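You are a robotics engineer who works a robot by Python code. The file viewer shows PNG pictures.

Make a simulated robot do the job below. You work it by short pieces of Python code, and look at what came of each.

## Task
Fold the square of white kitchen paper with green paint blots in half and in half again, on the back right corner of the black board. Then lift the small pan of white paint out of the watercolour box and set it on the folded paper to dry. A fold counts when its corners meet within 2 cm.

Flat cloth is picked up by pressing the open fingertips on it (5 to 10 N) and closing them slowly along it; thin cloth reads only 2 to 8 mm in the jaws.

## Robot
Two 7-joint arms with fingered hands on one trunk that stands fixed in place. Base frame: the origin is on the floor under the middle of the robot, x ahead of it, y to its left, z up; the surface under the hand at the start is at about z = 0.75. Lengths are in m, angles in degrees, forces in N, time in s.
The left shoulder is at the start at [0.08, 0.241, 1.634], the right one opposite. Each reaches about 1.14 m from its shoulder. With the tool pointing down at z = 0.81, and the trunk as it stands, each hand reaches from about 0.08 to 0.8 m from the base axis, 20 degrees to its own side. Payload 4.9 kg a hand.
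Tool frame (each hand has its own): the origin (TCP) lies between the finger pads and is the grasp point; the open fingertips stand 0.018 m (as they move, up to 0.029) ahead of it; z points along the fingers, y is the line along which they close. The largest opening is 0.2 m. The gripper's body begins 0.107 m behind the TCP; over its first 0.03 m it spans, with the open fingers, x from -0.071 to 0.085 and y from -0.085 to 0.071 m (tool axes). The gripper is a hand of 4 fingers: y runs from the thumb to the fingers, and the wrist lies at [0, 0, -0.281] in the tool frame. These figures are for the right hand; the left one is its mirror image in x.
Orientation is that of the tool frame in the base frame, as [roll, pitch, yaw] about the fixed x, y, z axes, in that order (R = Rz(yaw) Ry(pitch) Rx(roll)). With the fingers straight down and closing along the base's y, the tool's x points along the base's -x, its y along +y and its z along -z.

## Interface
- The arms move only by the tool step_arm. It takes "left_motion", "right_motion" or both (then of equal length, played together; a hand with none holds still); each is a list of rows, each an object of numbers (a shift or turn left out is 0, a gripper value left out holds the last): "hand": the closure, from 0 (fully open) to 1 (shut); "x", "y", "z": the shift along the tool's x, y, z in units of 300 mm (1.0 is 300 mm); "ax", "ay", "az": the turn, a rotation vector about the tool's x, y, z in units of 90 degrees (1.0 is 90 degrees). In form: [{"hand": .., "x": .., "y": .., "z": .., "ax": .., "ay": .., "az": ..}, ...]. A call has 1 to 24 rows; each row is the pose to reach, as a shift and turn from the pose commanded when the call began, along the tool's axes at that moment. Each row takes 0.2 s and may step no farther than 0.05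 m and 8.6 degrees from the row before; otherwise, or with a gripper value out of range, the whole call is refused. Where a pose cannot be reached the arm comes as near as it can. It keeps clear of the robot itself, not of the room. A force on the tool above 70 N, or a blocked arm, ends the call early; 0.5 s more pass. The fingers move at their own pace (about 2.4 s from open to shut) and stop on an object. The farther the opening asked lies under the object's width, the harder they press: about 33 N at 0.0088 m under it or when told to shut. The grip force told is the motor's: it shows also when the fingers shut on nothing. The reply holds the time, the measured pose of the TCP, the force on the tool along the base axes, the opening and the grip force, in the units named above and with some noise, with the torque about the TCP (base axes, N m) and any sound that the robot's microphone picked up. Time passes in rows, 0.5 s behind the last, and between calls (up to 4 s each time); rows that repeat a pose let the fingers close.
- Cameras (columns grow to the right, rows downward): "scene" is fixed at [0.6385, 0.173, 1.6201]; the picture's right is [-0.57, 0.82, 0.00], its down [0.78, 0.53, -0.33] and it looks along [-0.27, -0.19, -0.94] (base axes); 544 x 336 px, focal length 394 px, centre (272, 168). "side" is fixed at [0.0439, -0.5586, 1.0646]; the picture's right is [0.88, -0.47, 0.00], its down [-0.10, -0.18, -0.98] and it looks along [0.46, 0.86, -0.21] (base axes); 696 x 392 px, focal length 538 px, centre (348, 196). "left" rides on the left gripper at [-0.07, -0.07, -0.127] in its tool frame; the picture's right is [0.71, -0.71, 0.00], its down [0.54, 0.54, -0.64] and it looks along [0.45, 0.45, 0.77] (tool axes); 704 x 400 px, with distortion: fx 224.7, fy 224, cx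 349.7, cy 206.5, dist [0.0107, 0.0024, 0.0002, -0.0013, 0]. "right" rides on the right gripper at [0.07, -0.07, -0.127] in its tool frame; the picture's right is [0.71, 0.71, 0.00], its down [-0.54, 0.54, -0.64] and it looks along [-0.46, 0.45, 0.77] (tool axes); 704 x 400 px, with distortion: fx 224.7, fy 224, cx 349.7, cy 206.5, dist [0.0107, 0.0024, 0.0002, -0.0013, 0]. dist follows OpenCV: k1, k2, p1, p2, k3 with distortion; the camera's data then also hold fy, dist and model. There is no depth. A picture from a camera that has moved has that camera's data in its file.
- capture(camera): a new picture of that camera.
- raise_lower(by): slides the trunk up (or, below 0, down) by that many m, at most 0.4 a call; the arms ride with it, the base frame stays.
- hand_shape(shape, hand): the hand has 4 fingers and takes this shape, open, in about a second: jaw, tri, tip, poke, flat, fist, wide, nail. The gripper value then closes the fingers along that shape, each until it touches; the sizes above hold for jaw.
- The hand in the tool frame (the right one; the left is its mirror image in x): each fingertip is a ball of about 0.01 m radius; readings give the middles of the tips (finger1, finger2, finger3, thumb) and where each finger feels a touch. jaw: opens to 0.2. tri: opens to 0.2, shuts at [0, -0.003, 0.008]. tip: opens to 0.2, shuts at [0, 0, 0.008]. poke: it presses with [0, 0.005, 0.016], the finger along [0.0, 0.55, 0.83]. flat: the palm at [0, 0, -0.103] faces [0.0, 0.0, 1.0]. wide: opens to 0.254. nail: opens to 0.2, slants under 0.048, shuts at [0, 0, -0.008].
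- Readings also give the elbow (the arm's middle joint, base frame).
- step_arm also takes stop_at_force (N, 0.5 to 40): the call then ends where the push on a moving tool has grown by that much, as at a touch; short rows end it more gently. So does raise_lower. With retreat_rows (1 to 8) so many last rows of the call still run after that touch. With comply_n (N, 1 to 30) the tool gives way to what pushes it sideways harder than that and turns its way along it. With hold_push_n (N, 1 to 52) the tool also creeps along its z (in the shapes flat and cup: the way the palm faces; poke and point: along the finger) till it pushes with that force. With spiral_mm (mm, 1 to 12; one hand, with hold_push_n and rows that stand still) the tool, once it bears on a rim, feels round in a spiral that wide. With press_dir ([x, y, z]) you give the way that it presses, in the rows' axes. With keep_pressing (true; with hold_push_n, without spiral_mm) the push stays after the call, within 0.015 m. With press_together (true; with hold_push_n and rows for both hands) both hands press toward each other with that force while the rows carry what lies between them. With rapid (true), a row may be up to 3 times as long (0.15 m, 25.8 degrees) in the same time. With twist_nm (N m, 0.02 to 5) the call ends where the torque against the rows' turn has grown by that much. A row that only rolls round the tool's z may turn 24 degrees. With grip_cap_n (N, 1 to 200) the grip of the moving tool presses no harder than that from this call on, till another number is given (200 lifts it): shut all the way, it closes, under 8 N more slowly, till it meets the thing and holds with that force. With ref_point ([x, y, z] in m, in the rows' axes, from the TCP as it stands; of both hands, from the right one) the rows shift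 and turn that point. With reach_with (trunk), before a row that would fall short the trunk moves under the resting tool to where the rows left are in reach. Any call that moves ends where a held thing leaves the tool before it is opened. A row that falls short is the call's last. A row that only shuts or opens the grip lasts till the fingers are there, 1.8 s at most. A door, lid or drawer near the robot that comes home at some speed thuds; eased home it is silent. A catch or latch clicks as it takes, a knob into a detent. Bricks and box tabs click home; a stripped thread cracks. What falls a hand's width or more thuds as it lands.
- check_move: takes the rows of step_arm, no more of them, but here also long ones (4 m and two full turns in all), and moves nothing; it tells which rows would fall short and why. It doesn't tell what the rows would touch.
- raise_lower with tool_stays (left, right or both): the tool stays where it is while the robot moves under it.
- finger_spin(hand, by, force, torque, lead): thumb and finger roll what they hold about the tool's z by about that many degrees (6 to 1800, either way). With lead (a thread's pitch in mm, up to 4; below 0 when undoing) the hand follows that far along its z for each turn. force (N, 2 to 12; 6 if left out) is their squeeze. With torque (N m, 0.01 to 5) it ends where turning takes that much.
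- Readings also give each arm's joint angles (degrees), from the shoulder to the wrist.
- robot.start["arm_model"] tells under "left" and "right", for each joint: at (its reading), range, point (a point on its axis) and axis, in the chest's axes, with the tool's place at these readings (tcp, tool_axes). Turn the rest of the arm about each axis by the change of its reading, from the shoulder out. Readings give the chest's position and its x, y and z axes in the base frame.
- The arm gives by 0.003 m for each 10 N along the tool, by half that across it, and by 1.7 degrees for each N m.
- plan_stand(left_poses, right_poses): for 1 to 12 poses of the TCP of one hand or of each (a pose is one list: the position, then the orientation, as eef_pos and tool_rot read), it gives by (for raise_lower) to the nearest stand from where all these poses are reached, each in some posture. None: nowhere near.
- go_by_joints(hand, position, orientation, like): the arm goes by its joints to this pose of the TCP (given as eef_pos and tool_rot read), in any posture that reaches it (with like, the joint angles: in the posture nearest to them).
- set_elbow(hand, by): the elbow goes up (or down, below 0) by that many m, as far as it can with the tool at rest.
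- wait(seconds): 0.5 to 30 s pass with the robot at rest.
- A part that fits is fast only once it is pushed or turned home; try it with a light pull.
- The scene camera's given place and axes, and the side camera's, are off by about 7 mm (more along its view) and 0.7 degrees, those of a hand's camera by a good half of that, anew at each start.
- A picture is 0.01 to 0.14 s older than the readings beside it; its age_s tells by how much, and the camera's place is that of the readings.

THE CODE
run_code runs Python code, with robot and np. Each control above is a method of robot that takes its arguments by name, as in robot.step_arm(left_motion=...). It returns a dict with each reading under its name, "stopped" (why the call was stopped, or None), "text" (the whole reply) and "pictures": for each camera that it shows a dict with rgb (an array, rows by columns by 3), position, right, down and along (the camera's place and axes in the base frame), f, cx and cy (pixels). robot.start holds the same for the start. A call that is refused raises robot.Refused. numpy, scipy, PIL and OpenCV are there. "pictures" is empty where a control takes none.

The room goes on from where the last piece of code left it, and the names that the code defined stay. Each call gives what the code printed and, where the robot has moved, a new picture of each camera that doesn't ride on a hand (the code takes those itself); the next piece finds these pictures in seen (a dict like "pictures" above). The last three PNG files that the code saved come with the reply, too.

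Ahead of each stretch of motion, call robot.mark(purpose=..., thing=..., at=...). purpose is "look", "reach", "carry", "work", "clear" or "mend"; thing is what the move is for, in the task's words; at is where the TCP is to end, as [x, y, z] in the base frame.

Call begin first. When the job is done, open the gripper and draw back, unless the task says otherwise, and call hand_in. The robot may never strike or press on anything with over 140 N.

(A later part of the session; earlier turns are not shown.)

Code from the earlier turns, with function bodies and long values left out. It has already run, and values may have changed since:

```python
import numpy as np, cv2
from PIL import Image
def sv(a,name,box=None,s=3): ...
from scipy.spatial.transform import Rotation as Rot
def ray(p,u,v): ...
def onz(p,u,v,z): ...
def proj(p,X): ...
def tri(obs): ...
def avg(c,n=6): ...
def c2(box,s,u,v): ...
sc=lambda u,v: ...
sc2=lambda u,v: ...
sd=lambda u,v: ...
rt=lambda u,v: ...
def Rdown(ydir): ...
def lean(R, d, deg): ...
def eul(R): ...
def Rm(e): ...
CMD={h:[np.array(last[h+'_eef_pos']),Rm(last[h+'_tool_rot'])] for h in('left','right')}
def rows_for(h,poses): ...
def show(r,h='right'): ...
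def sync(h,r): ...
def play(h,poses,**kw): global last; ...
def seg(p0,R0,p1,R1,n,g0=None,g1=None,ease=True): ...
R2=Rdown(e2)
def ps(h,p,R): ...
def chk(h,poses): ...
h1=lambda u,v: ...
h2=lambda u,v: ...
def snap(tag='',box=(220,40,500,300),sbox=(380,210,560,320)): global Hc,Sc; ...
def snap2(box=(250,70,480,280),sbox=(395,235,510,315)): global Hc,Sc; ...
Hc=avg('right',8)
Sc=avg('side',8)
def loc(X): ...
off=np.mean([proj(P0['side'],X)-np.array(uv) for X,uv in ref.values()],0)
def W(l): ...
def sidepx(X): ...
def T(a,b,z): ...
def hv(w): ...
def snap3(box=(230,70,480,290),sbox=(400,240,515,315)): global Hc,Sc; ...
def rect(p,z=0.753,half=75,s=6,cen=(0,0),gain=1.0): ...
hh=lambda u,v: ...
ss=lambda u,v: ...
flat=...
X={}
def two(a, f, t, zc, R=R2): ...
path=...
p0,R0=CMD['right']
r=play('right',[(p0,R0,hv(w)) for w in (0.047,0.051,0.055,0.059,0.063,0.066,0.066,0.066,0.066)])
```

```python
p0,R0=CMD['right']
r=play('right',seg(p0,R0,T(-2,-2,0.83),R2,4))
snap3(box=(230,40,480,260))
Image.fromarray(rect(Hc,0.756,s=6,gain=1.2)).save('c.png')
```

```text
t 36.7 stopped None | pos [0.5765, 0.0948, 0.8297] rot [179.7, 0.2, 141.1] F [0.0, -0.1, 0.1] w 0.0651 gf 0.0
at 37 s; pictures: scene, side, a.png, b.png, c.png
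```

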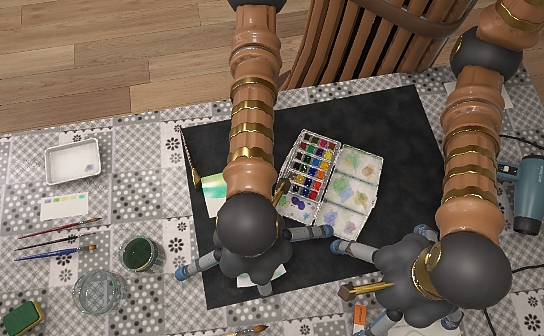

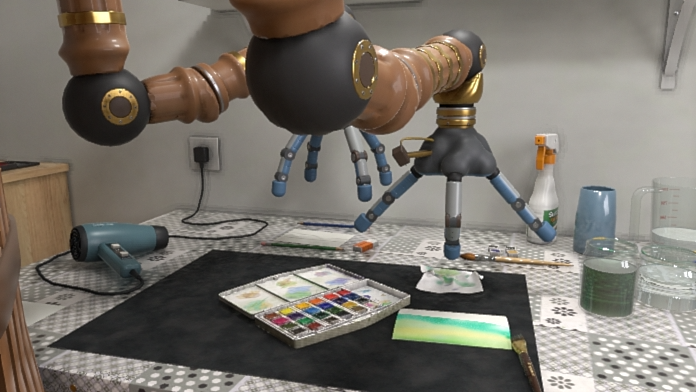

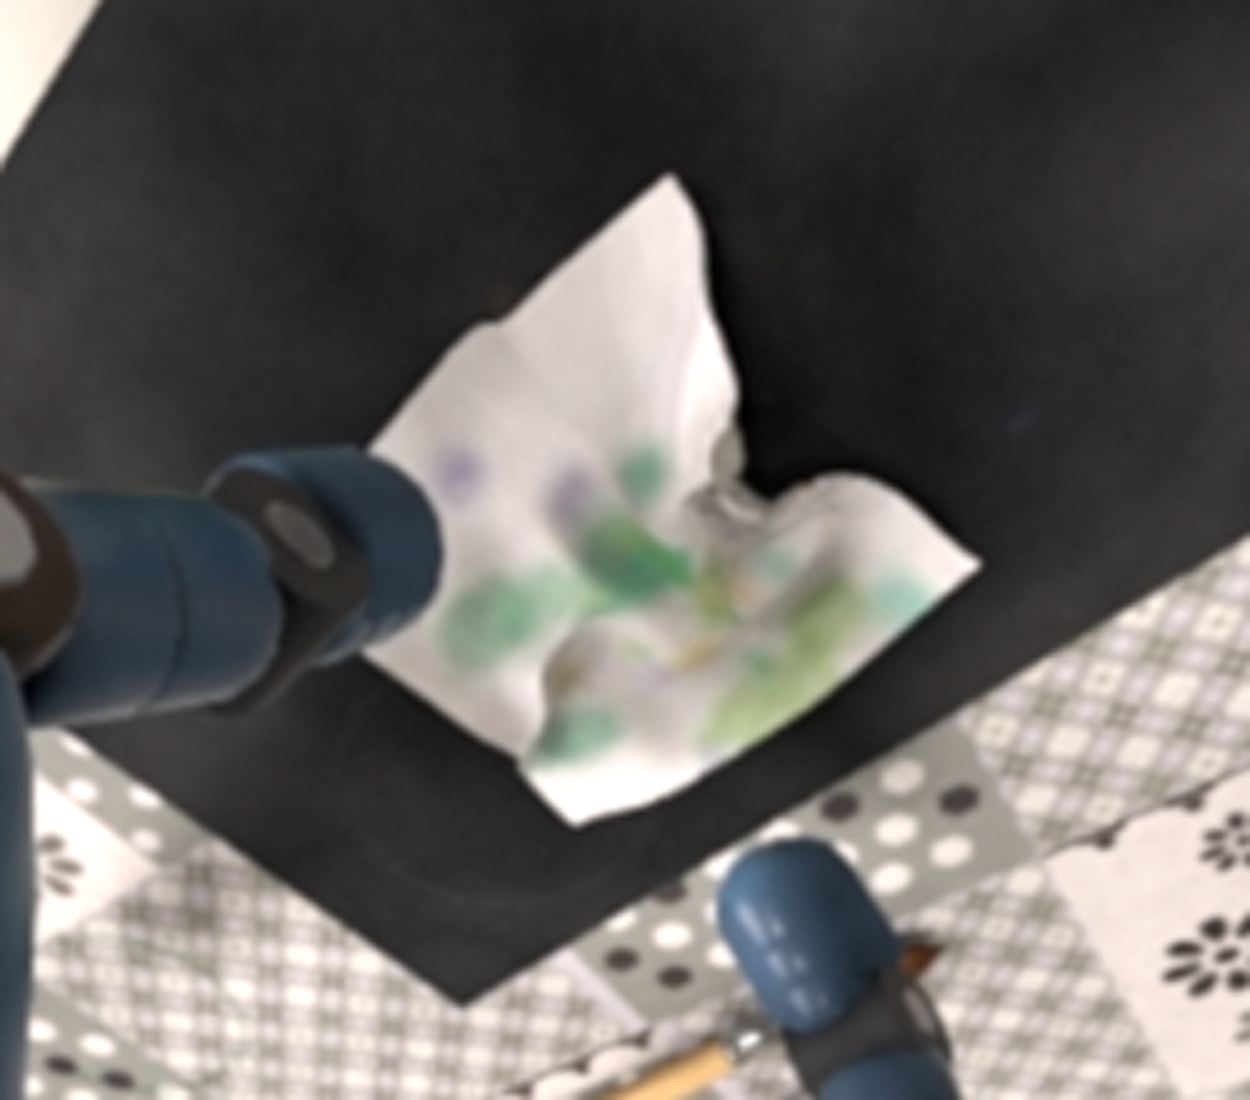

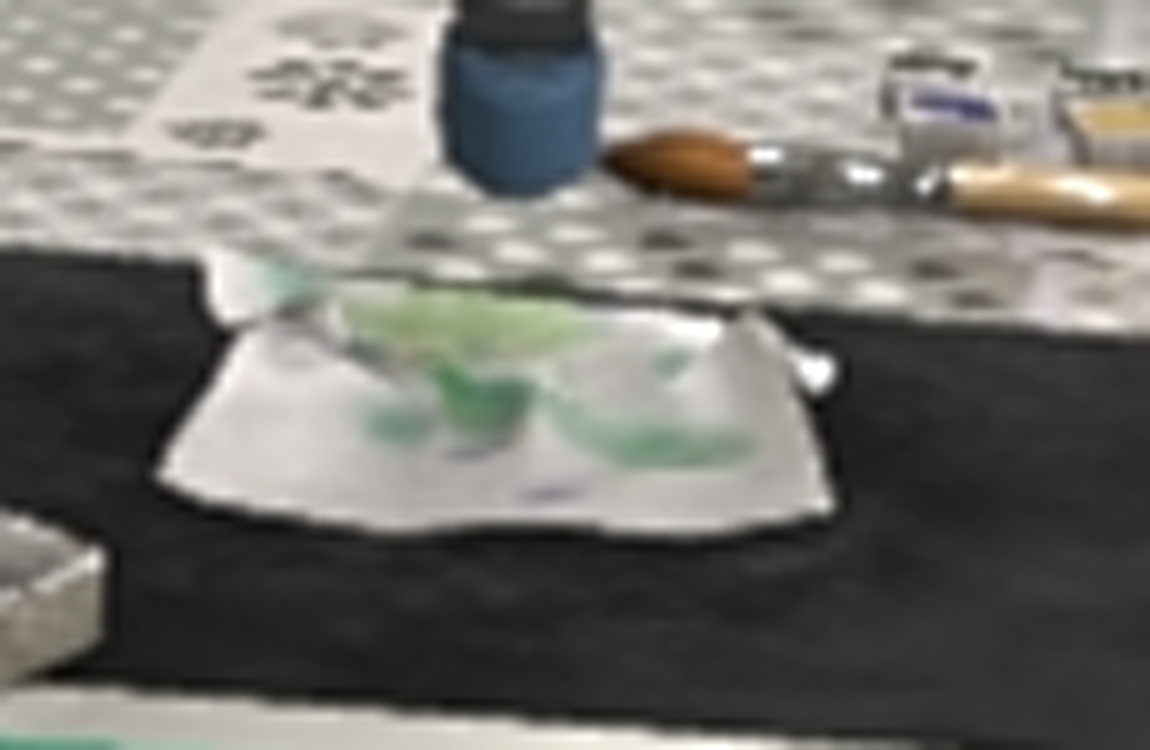

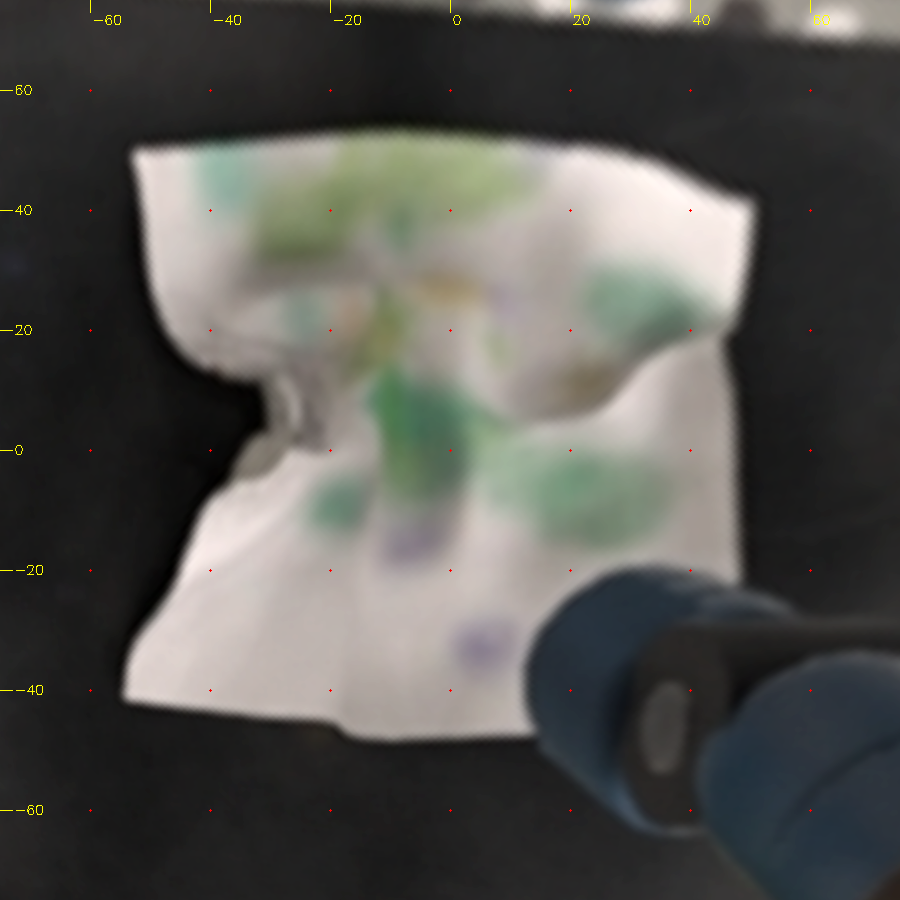

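```python
hh=lambda u,v:(Hc,*c2((230,40),5,u,v)); ss=lambda u,v:(Sc,*(np.array(c2((400,240),10,u,v))+off))
flat.update({'round':(35,-14),'smallp':(-4,-20),'gc':(-3,0)})
X={}
for k,o in {'B':[hh(670,172),ss(157,477)],'C':[hh(982,565),ss(200,255)],'D':[hh(575,828),ss(835,375)],'teal':[hh(643,470),ss(395,425)],'bigp':[hh(460,472),ss(550,492)],'round':[hh(485,625),ss(670,447)],'smallp':[hh(572,492),ss(470,448)],'gc':[hh(630,562),ss(480,405)],'tealC':[hh(900,595),ss(290,280)],'pkAD':[hh(520,762),ss(745,310)],'pkBC':[hh(700,495),ss(335,305)],'pkBC2':[hh(740,430),ss(245,335)]}.items():
    x,e=tri(o);X[k]=loc(x);print(k,flat.get(k),X[k].round(1),e)
print('A',[loc(onz(Sc,*ss(835,510)[1:],z)).round() for z in (0.753,0.757,0.761)])
for a,b in [('teal','round'),('teal','gc'),('gc','round'),('B','C'),('C','D'),('teal','bigp'),('bigp','round'),('B','D'),('B','teal'),('B','bigp')]:
    print(a,b,round(np.linalg.norm(X[a]-X[b]),1),round(np.linalg.norm(np.subtract(flat[a],flat[b])),1))
Hc=avg('right',10)
g=Hc['rgb'][65:215,295:435].astype(float)
g=np.clip((g-70)*2.0,0,255).astype(np.uint8)
sv(g,'a.png',None,8)
```

```text
B (-55, -55) [-54.3 -41.7   3.5] [0.0001, 0.0001]
C (-55, 55) [-53.6  45.5  11. ] [0.0001, 0.0001]
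D (55, 55) [53.9 45.  -2.6] [0.0007, 0.0007]
teal (-23, -18) [-18.5  -9.7   2.9] [0.0002, 0.0002]
bigp (13, -39) [  6.1 -32.7   2.1] [0.0004, 0.0004]
round (35, -14) [25.7 -8.5  2.3] [0.0006, 0.0006]
smallp (-4, -20) [ -6.3 -15.7   2.2] [0.0, 0.0]
gc (-3, 0) [-4.8  1.7  3.3] [0.0003, 0.0003]
tealC (-38, 50) [-38.3  41.3   8.9] [0.0003, 0.0003]
pkAD None [36.9 12.4 18.8] [0.0002, 0.0002]
pkBC None [-28.1  -6.   21.6] [0.0006, 0.0006]
pkBC2 None [-40.7  -8.2  16.6] [0.0022, 0.0022]
A [array([ 50., -29.,   1.]), array([ 49., -39.,   5.]), array([ 49., -50.,   9.])]
teal round 44.2 58.1
teal gc 17.9 26.9
gc round 32.2 40.5
B C 87.5 110.0
C D 108.3 110.0
teal bigp 33.8 41.7
bigp round 31.1 33.3
B D 138.7 155.6
B teal 48.0 48.9
B bigp 61.1 69.9
at 37 s; pictures: a.png
```

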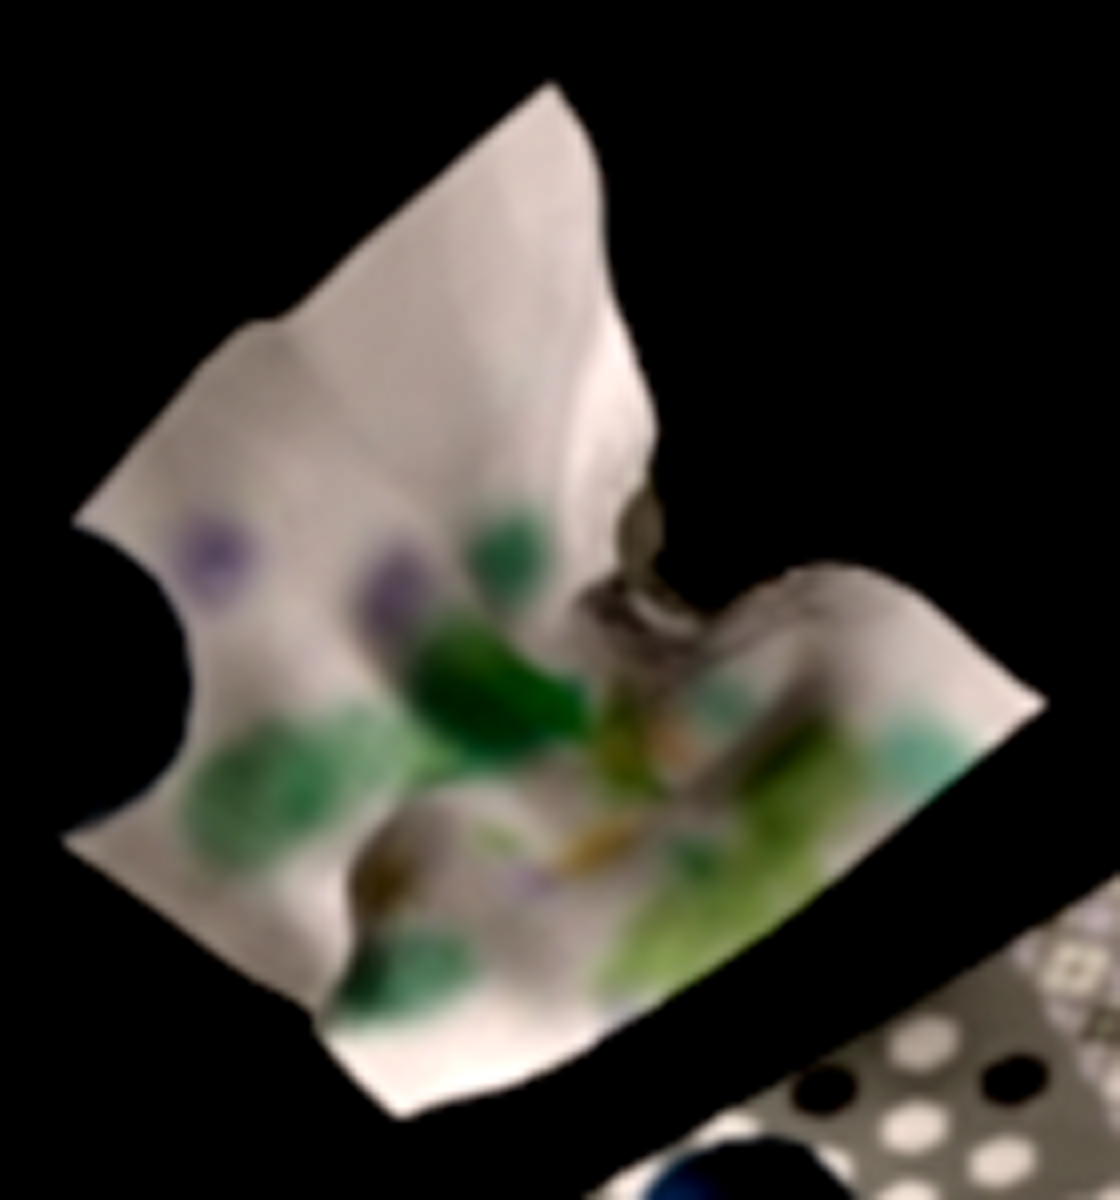

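```python
robot.mark(purpose='mend',thing='square of white kitchen paper (spread it by its four corners)',at=[float(x) for x in T(-1,2,0.771)])
r=robot.hand_shape(shape='jaw',hand='right'); show(r)
R45=Rot.from_rotvec([0,0,np.radians(45)]).as_matrix()@R2
p0,R0=CMD['right']
r=play('right',seg(p0,R0,T(-1,1,0.795),R45,7,0,hv(0.080))+seg(T(-1,1,0.795),R45,T(-1,1,0.7710),R45,4)+[(T(-1,1,0.7710),R45,None)]*2)
print(r['right_fingertips'],r.get('right_touch'),r.get('right_mean force'))
snap3(box=(230,70,480,290))
Image.fromarray(rect(Hc,0.756,s=6,gain=1.2)).save('c.png')
```

```text
t 37.6 stopped None | pos [0.5766, 0.0949, 0.8297] rot [179.8, 0.2, 141.1] F [0.0, -0.3, 0.0] w 0.1902 gf 0.0
t 40.8 stopped None | pos [0.5798, 0.0975, 0.7723] rot [179.8, 0.1, -174.0] F [0.3, -0.3, 3.5] w 0.0784 gf 0.1
[[0.0484, 0.0005, 0.0079], [0.0002, 0.0489, 0.0079], [-0.0488, 0.0, 0.0079], [0.0, -0.0497, 0.0082]] None [-0.41, -0.04, 1.49]
at 41 s; pictures: scene, side, a.png, b.png, c.png
```

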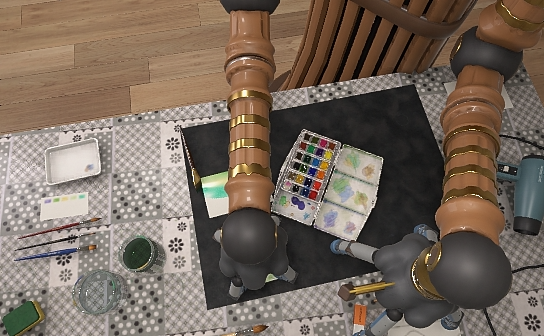

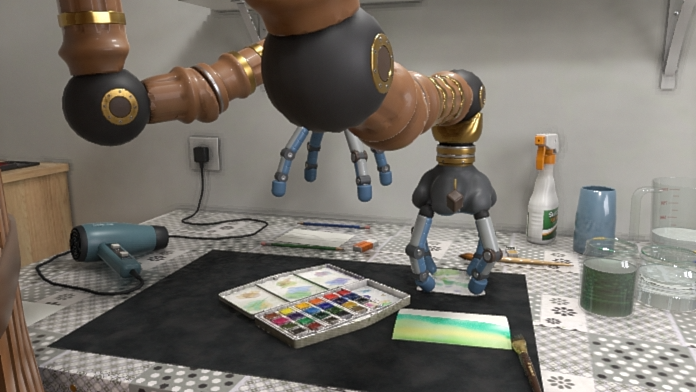

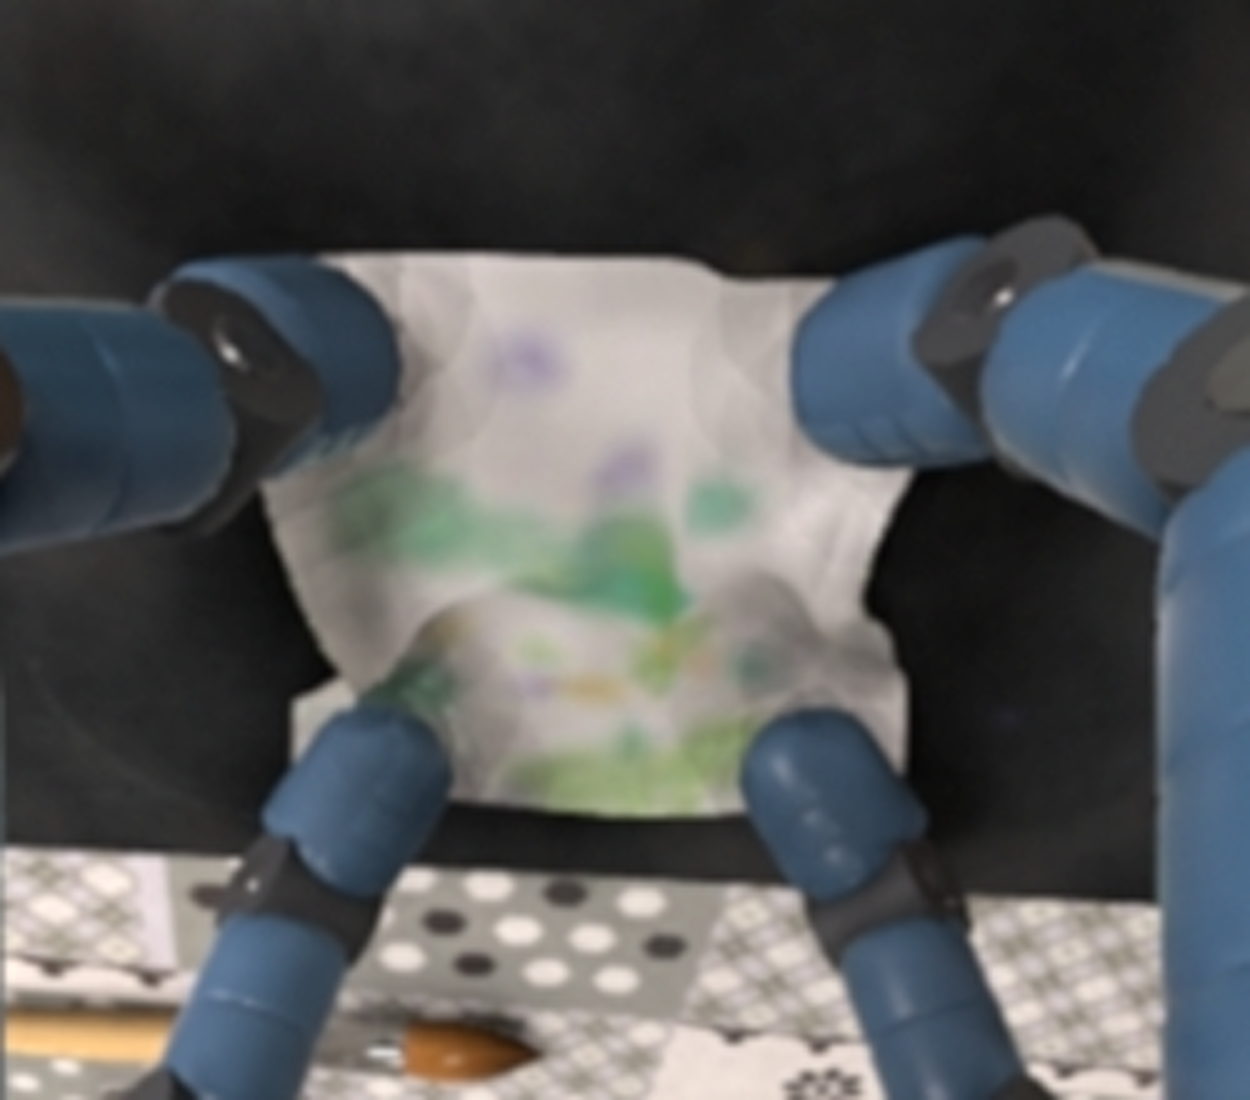

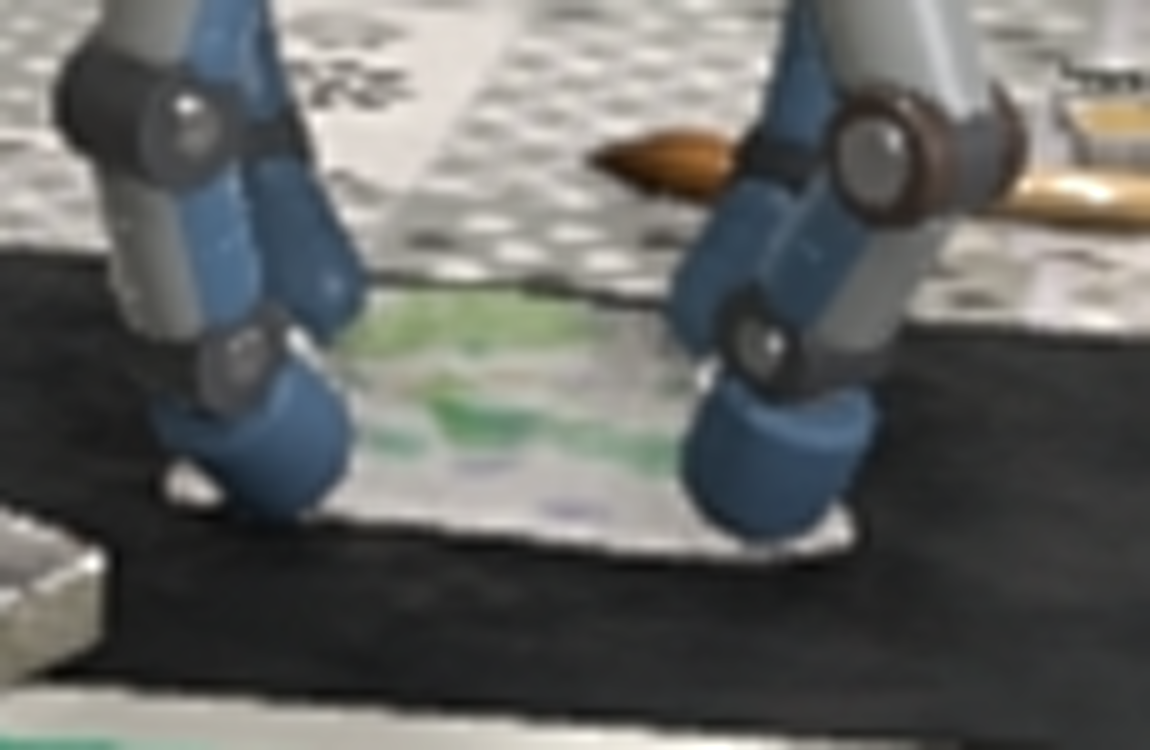

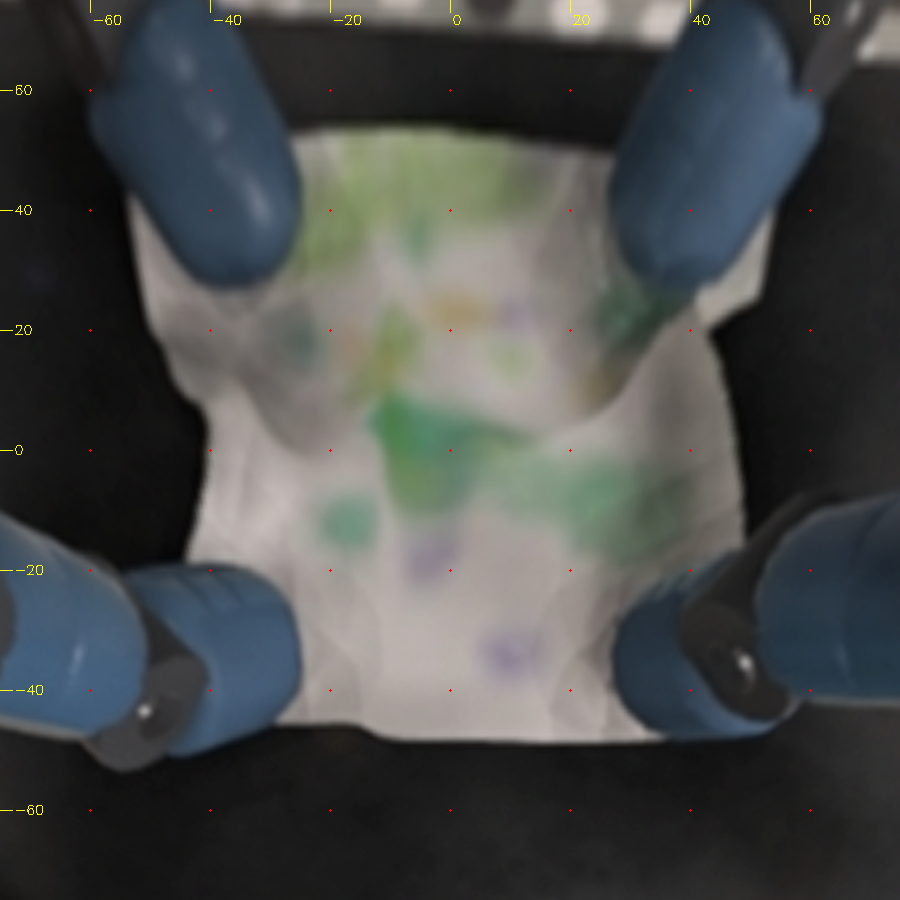

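```python
p0,R0=CMD['right']
r=play('right',[(p0,R0,hv(w)) for w in (0.084,0.088,0.092,0.096,0.100,0.100,0.100,0.100)])
print(r['right_fingertips'],r.get('right_touch'),r.get('right_mean force'))
snap3(box=(230,70,480,290))
Image.fromarray(rect(Hc,0.754,s=6,gain=1.2)).save('c.png')
```

```text
t 43.0 stopped None | pos [0.58, 0.0973, 0.7705] rot [179.8, 0.1, -174.0] F [0.0, -0.3, 0.0] w 0.085 gf 2.4
[[0.051, 0.0, 0.0066], [0.0001, 0.047, 0.0061], [-0.0512, 0.0002, 0.0072], [0.0, -0.0491, 0.0071]] None [0.41, 0.11, 1.95]
at 43 s; pictures: scene, side, a.png, b.png, c.png
```

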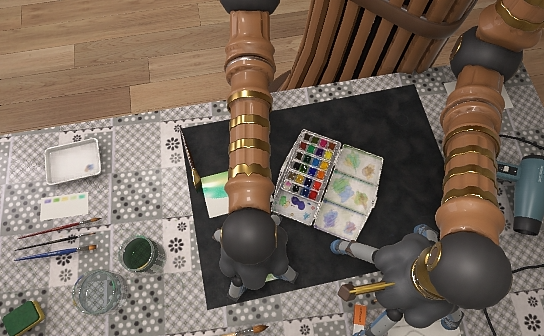

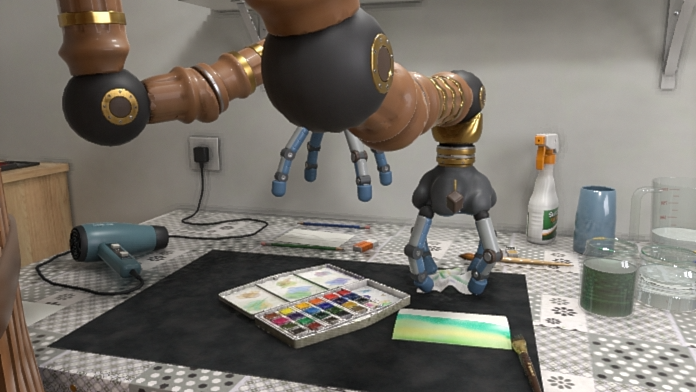

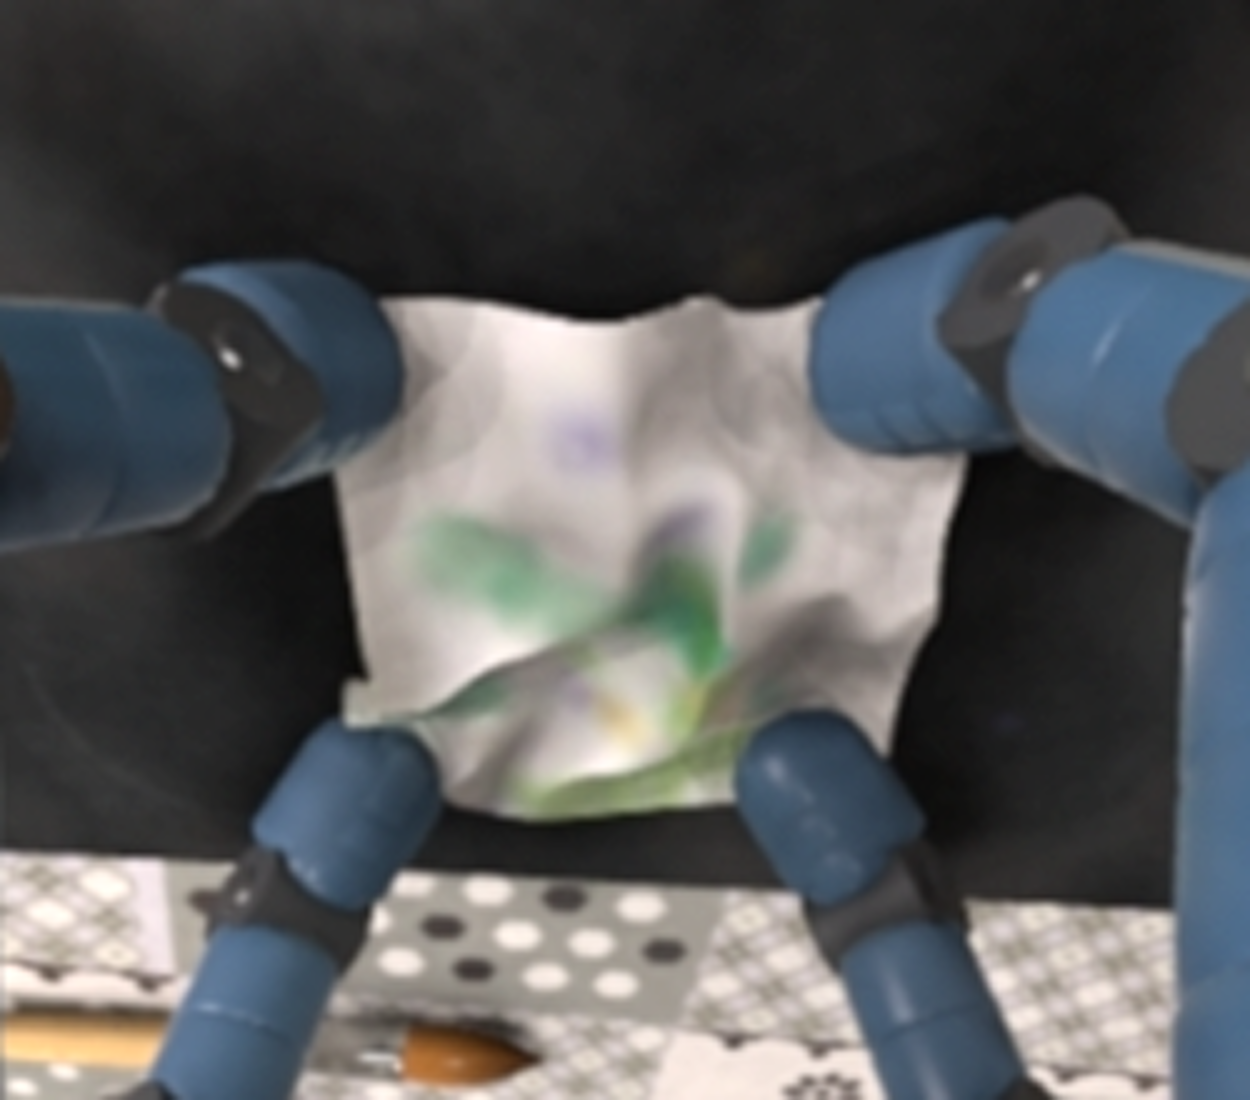

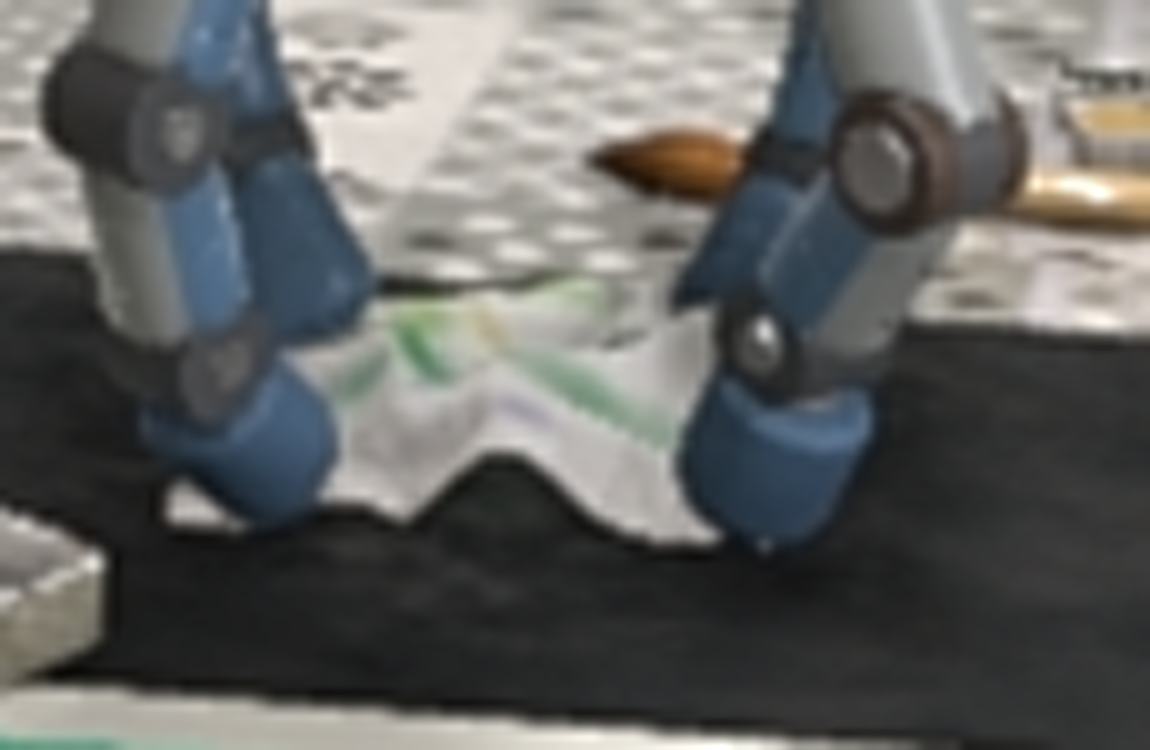

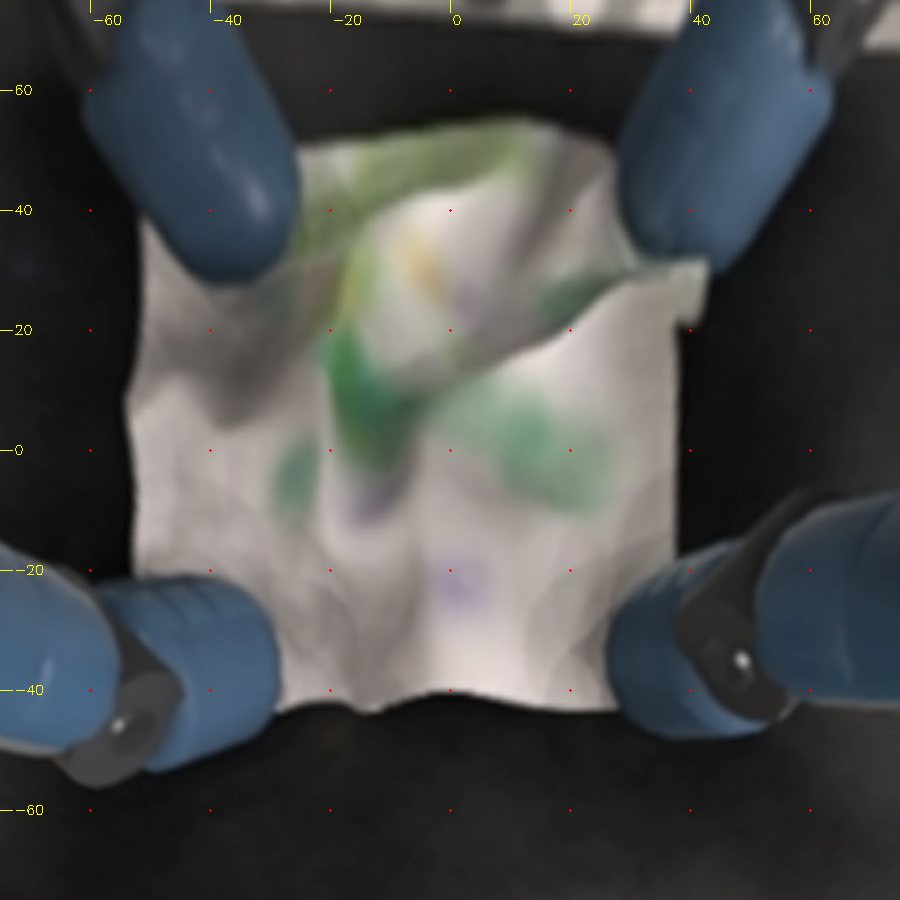

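```python
print(r['text'])
r=robot.wait(seconds=1); print(r['text'])
snap3(box=(230,70,480,290))
```

```text
t: 43.0
left_eef_pos: [0.4863, 0.3296, 0.8936]
left_tool_rot: [-180.0, -0.1, -180.0]
left_ft_force: [1.2, -0.4, -0.2]
left_mean force: [0.07, 0.03, 0.3]
left_torque: [0.01, 0.0, 0.03]
left_grip_width: 0.1999
left_finger_force: 0.1
left_shape: jaw
left_fingertips: [[-0.1104, 0.0001, 0.008], [0.0001, 0.1103, 0.0081], [0.1101, -0.0006, 0.0083], [0.0006, -0.1094, 0.0077]]
left_joint angles: [9.7, -2.9, 2.5, 116.9, 0.2, -114.0, 77.8]
left_elbow: [0.0971, 0.2451, 1.0444]
right_eef_pos: [0.58, 0.0973, 0.7705]
right_tool_rot: [179.8, 0.1, -174.0]
right_ft_force: [0.0, -0.3, 0.0]
right_mean force: [0.41, 0.11, 1.95]
right_torque: [0.02, 0.04, -0.01]
right_grip_width: 0.085
right_finger_force: 2.4
right_shape: jaw
right_fingertips: [[0.051, 0.0, 0.0066], [0.0001, 0.047, 0.0061], [-0.0512, 0.0002, 0.0072], [0.0, -0.0491, 0.0071]]
right_joint angles: [-29.8, 19.1, -6.2, 72.3, 2.1, -90.9, -60.3]
right_elbow: [0.2408, -0.1456, 1.0832]
right joints allow a turn about the tool's z of: [280.0, -120.0]
trunk travel left (down, up): [-0.511, 0.329]
chest position: [0.005, 0.0025, 1.4942]
chest axes: [[1.0, 0.0, -0.003], [0.0, 1.0, -0.0012], [0.003, 0.0012, 1.0]]
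t: 44.2
left_eef_pos: [0.4863, 0.3296, 0.8936]
left_tool_rot: [-180.0, -0.1, -180.0]
left_ft_force: [-0.6, -0.3, -0.1]
left_mean force: [-0.05, -0.24, 0.17]
left_torque: [-0.01, -0.04, -0.03]
left_grip_width: 0.1999
left_finger_force: 0.1
left_shape: jaw
left_fingertips: [[-0.1104, 0.0001, 0.008], [0.0001, 0.1103, 0.0081], [0.1101, -0.0006, 0.0083], [0.0006, -0.1094, 0.0077]]
left_joint angles: [9.7, -2.9, 2.5, 116.9, 0.2, -114.0, 77.8]
left_elbow: [0.0971, 0.2451, 1.0444]
right_eef_pos: [0.5801, 0.0974, 0.7722]
right_tool_rot: [179.8, 0.1, -174.0]
right_ft_force: [1.1, 1.0, 1.3]
right_mean force: [0.15, -0.21, 1.35]
right_torque: [0.01, 0.01, -0.02]
right_grip_width: 0.081
right_finger_force: 0.4
right_shape: jaw
right_fingertips: [[0.0521, -0.0001, 0.0078], [0.0003, 0.0483, 0.0077], [-0.0517, 0.0, 0.0074], [0.0006, -0.0495, 0.0088]]
right_joint angles: [-29.7, 19.2, -6.2, 72.3, 2.1, -91.0, -60.3]
right_elbow: [0.2408, -0.1456, 1.0832]
trunk travel left (down, up): [-0.511, 0.329]
chest position: [0.0049, 0.0025, 1.4943]
chest axes: [[1.0, 0.0, -0.0029], [0.0, 1.0, -0.0012], [0.0029, 0.0012, 1.0]]
at 44 s; pictures: scene, side, a.png, b.png
```

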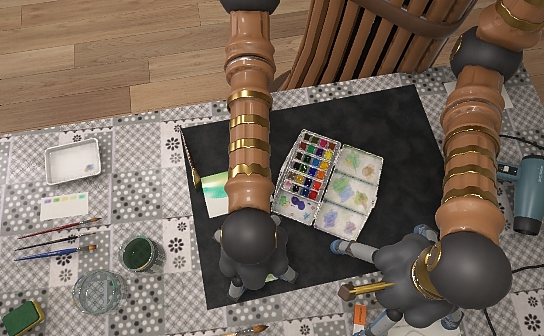

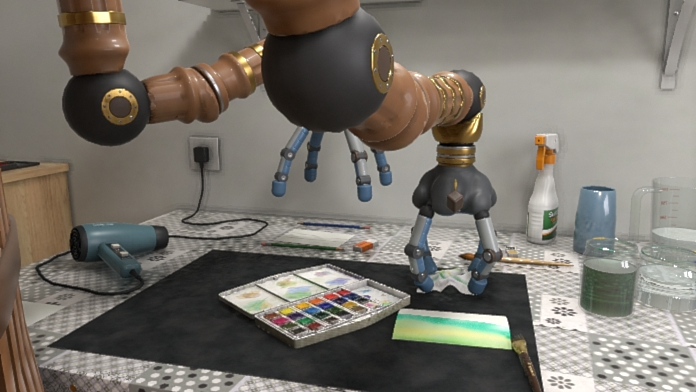

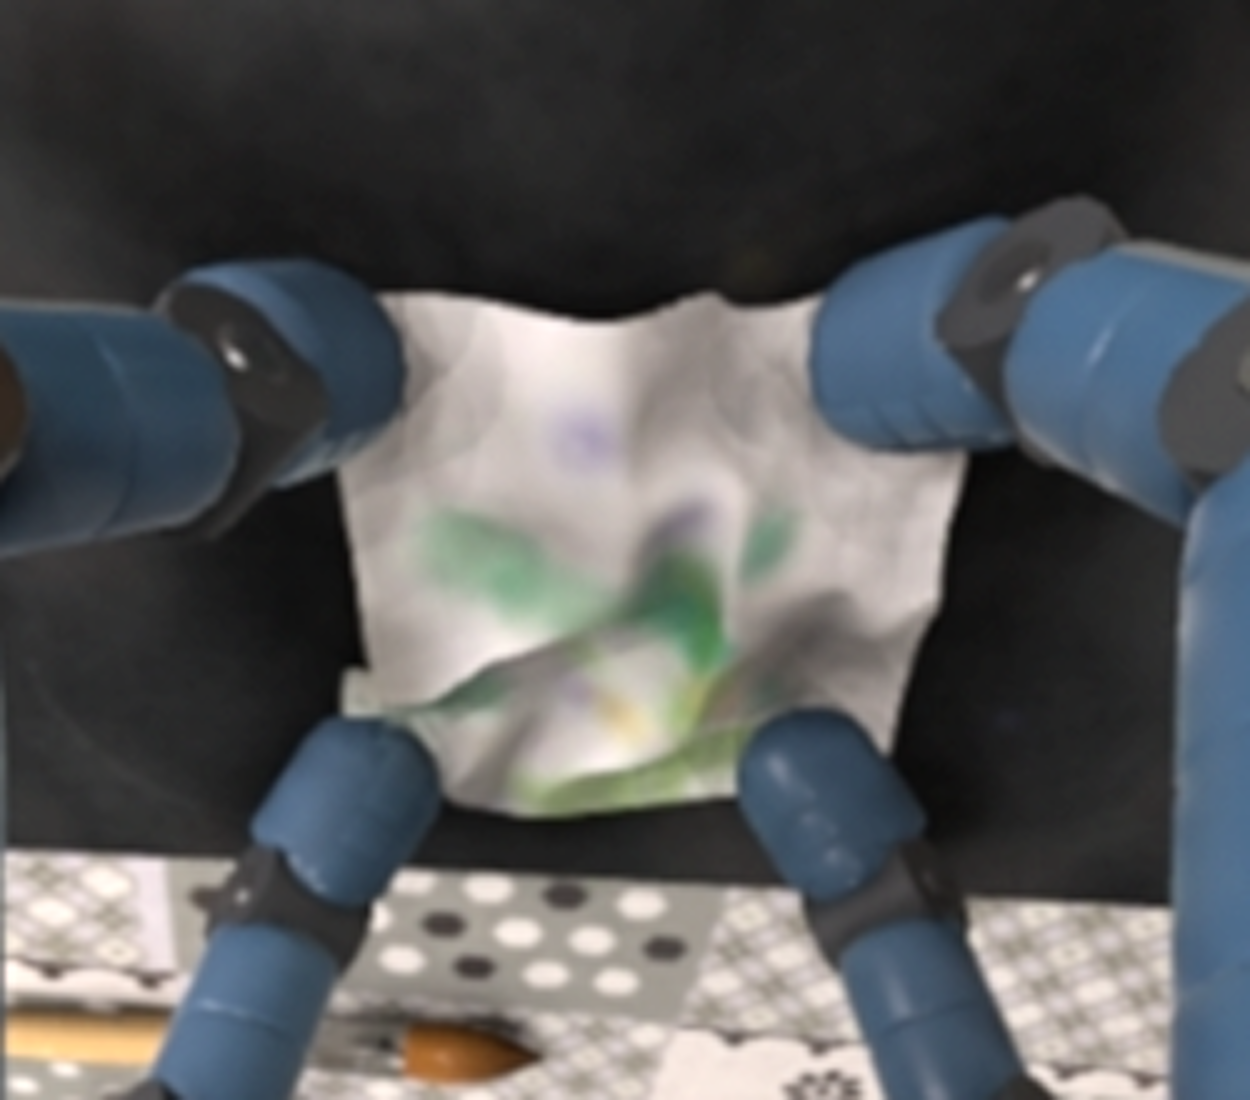

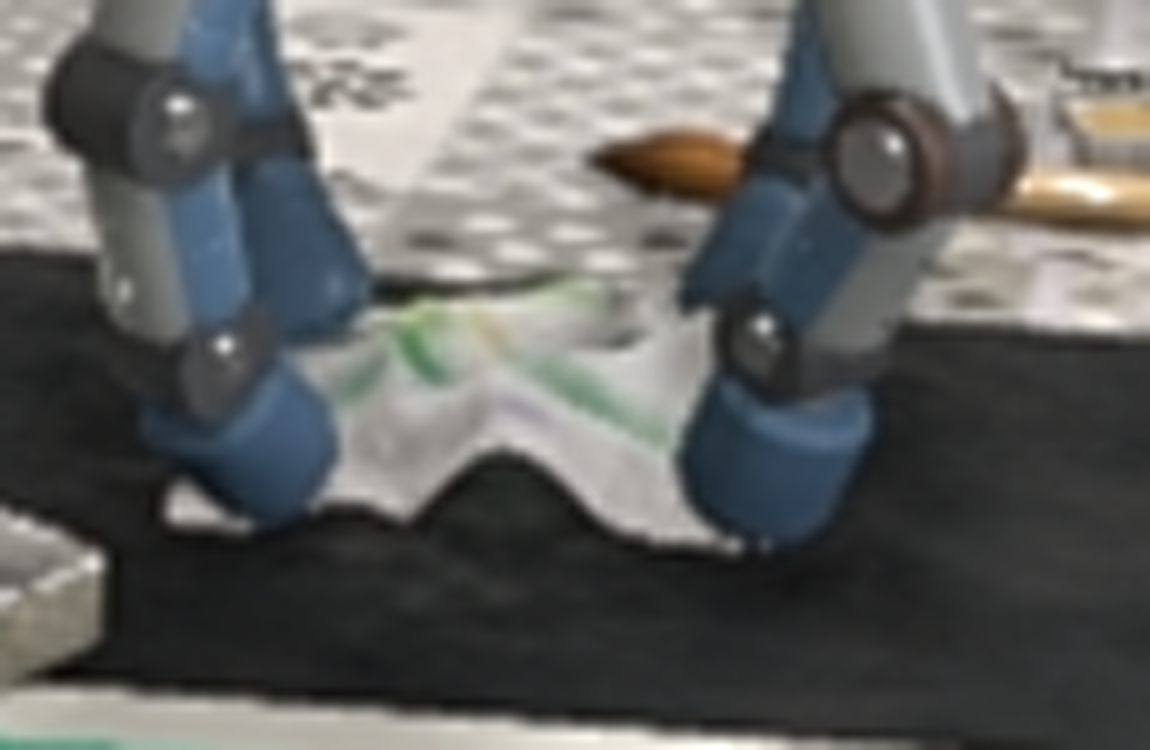

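```python
p0,R0=CMD['right']
r=play('right',[(p0+[0,0,0.0003],R0,hv(0.115))])
print(r['right_fingertips'],r.get('right_touch'),r.get('right_mean force'))
snap3(box=(230,70,480,290))
Image.fromarray(rect(Hc,0.754,s=6,gain=1.2)).save('c.png')
```

```text
t 45.2 stopped None | pos [0.5803, 0.0975, 0.7722] rot [179.8, 0.0, -174.0] F [0.9, -0.2, 1.6] w 0.1164 gf 0.1
[[0.0688, 0.0003, 0.0079], [0.0001, 0.0664, 0.0087], [-0.0687, 0.0, 0.0083], [-0.0002, -0.0678, 0.0079]] None None
at 45 s; pictures: scene, side, a.png, b.png, c.png
```

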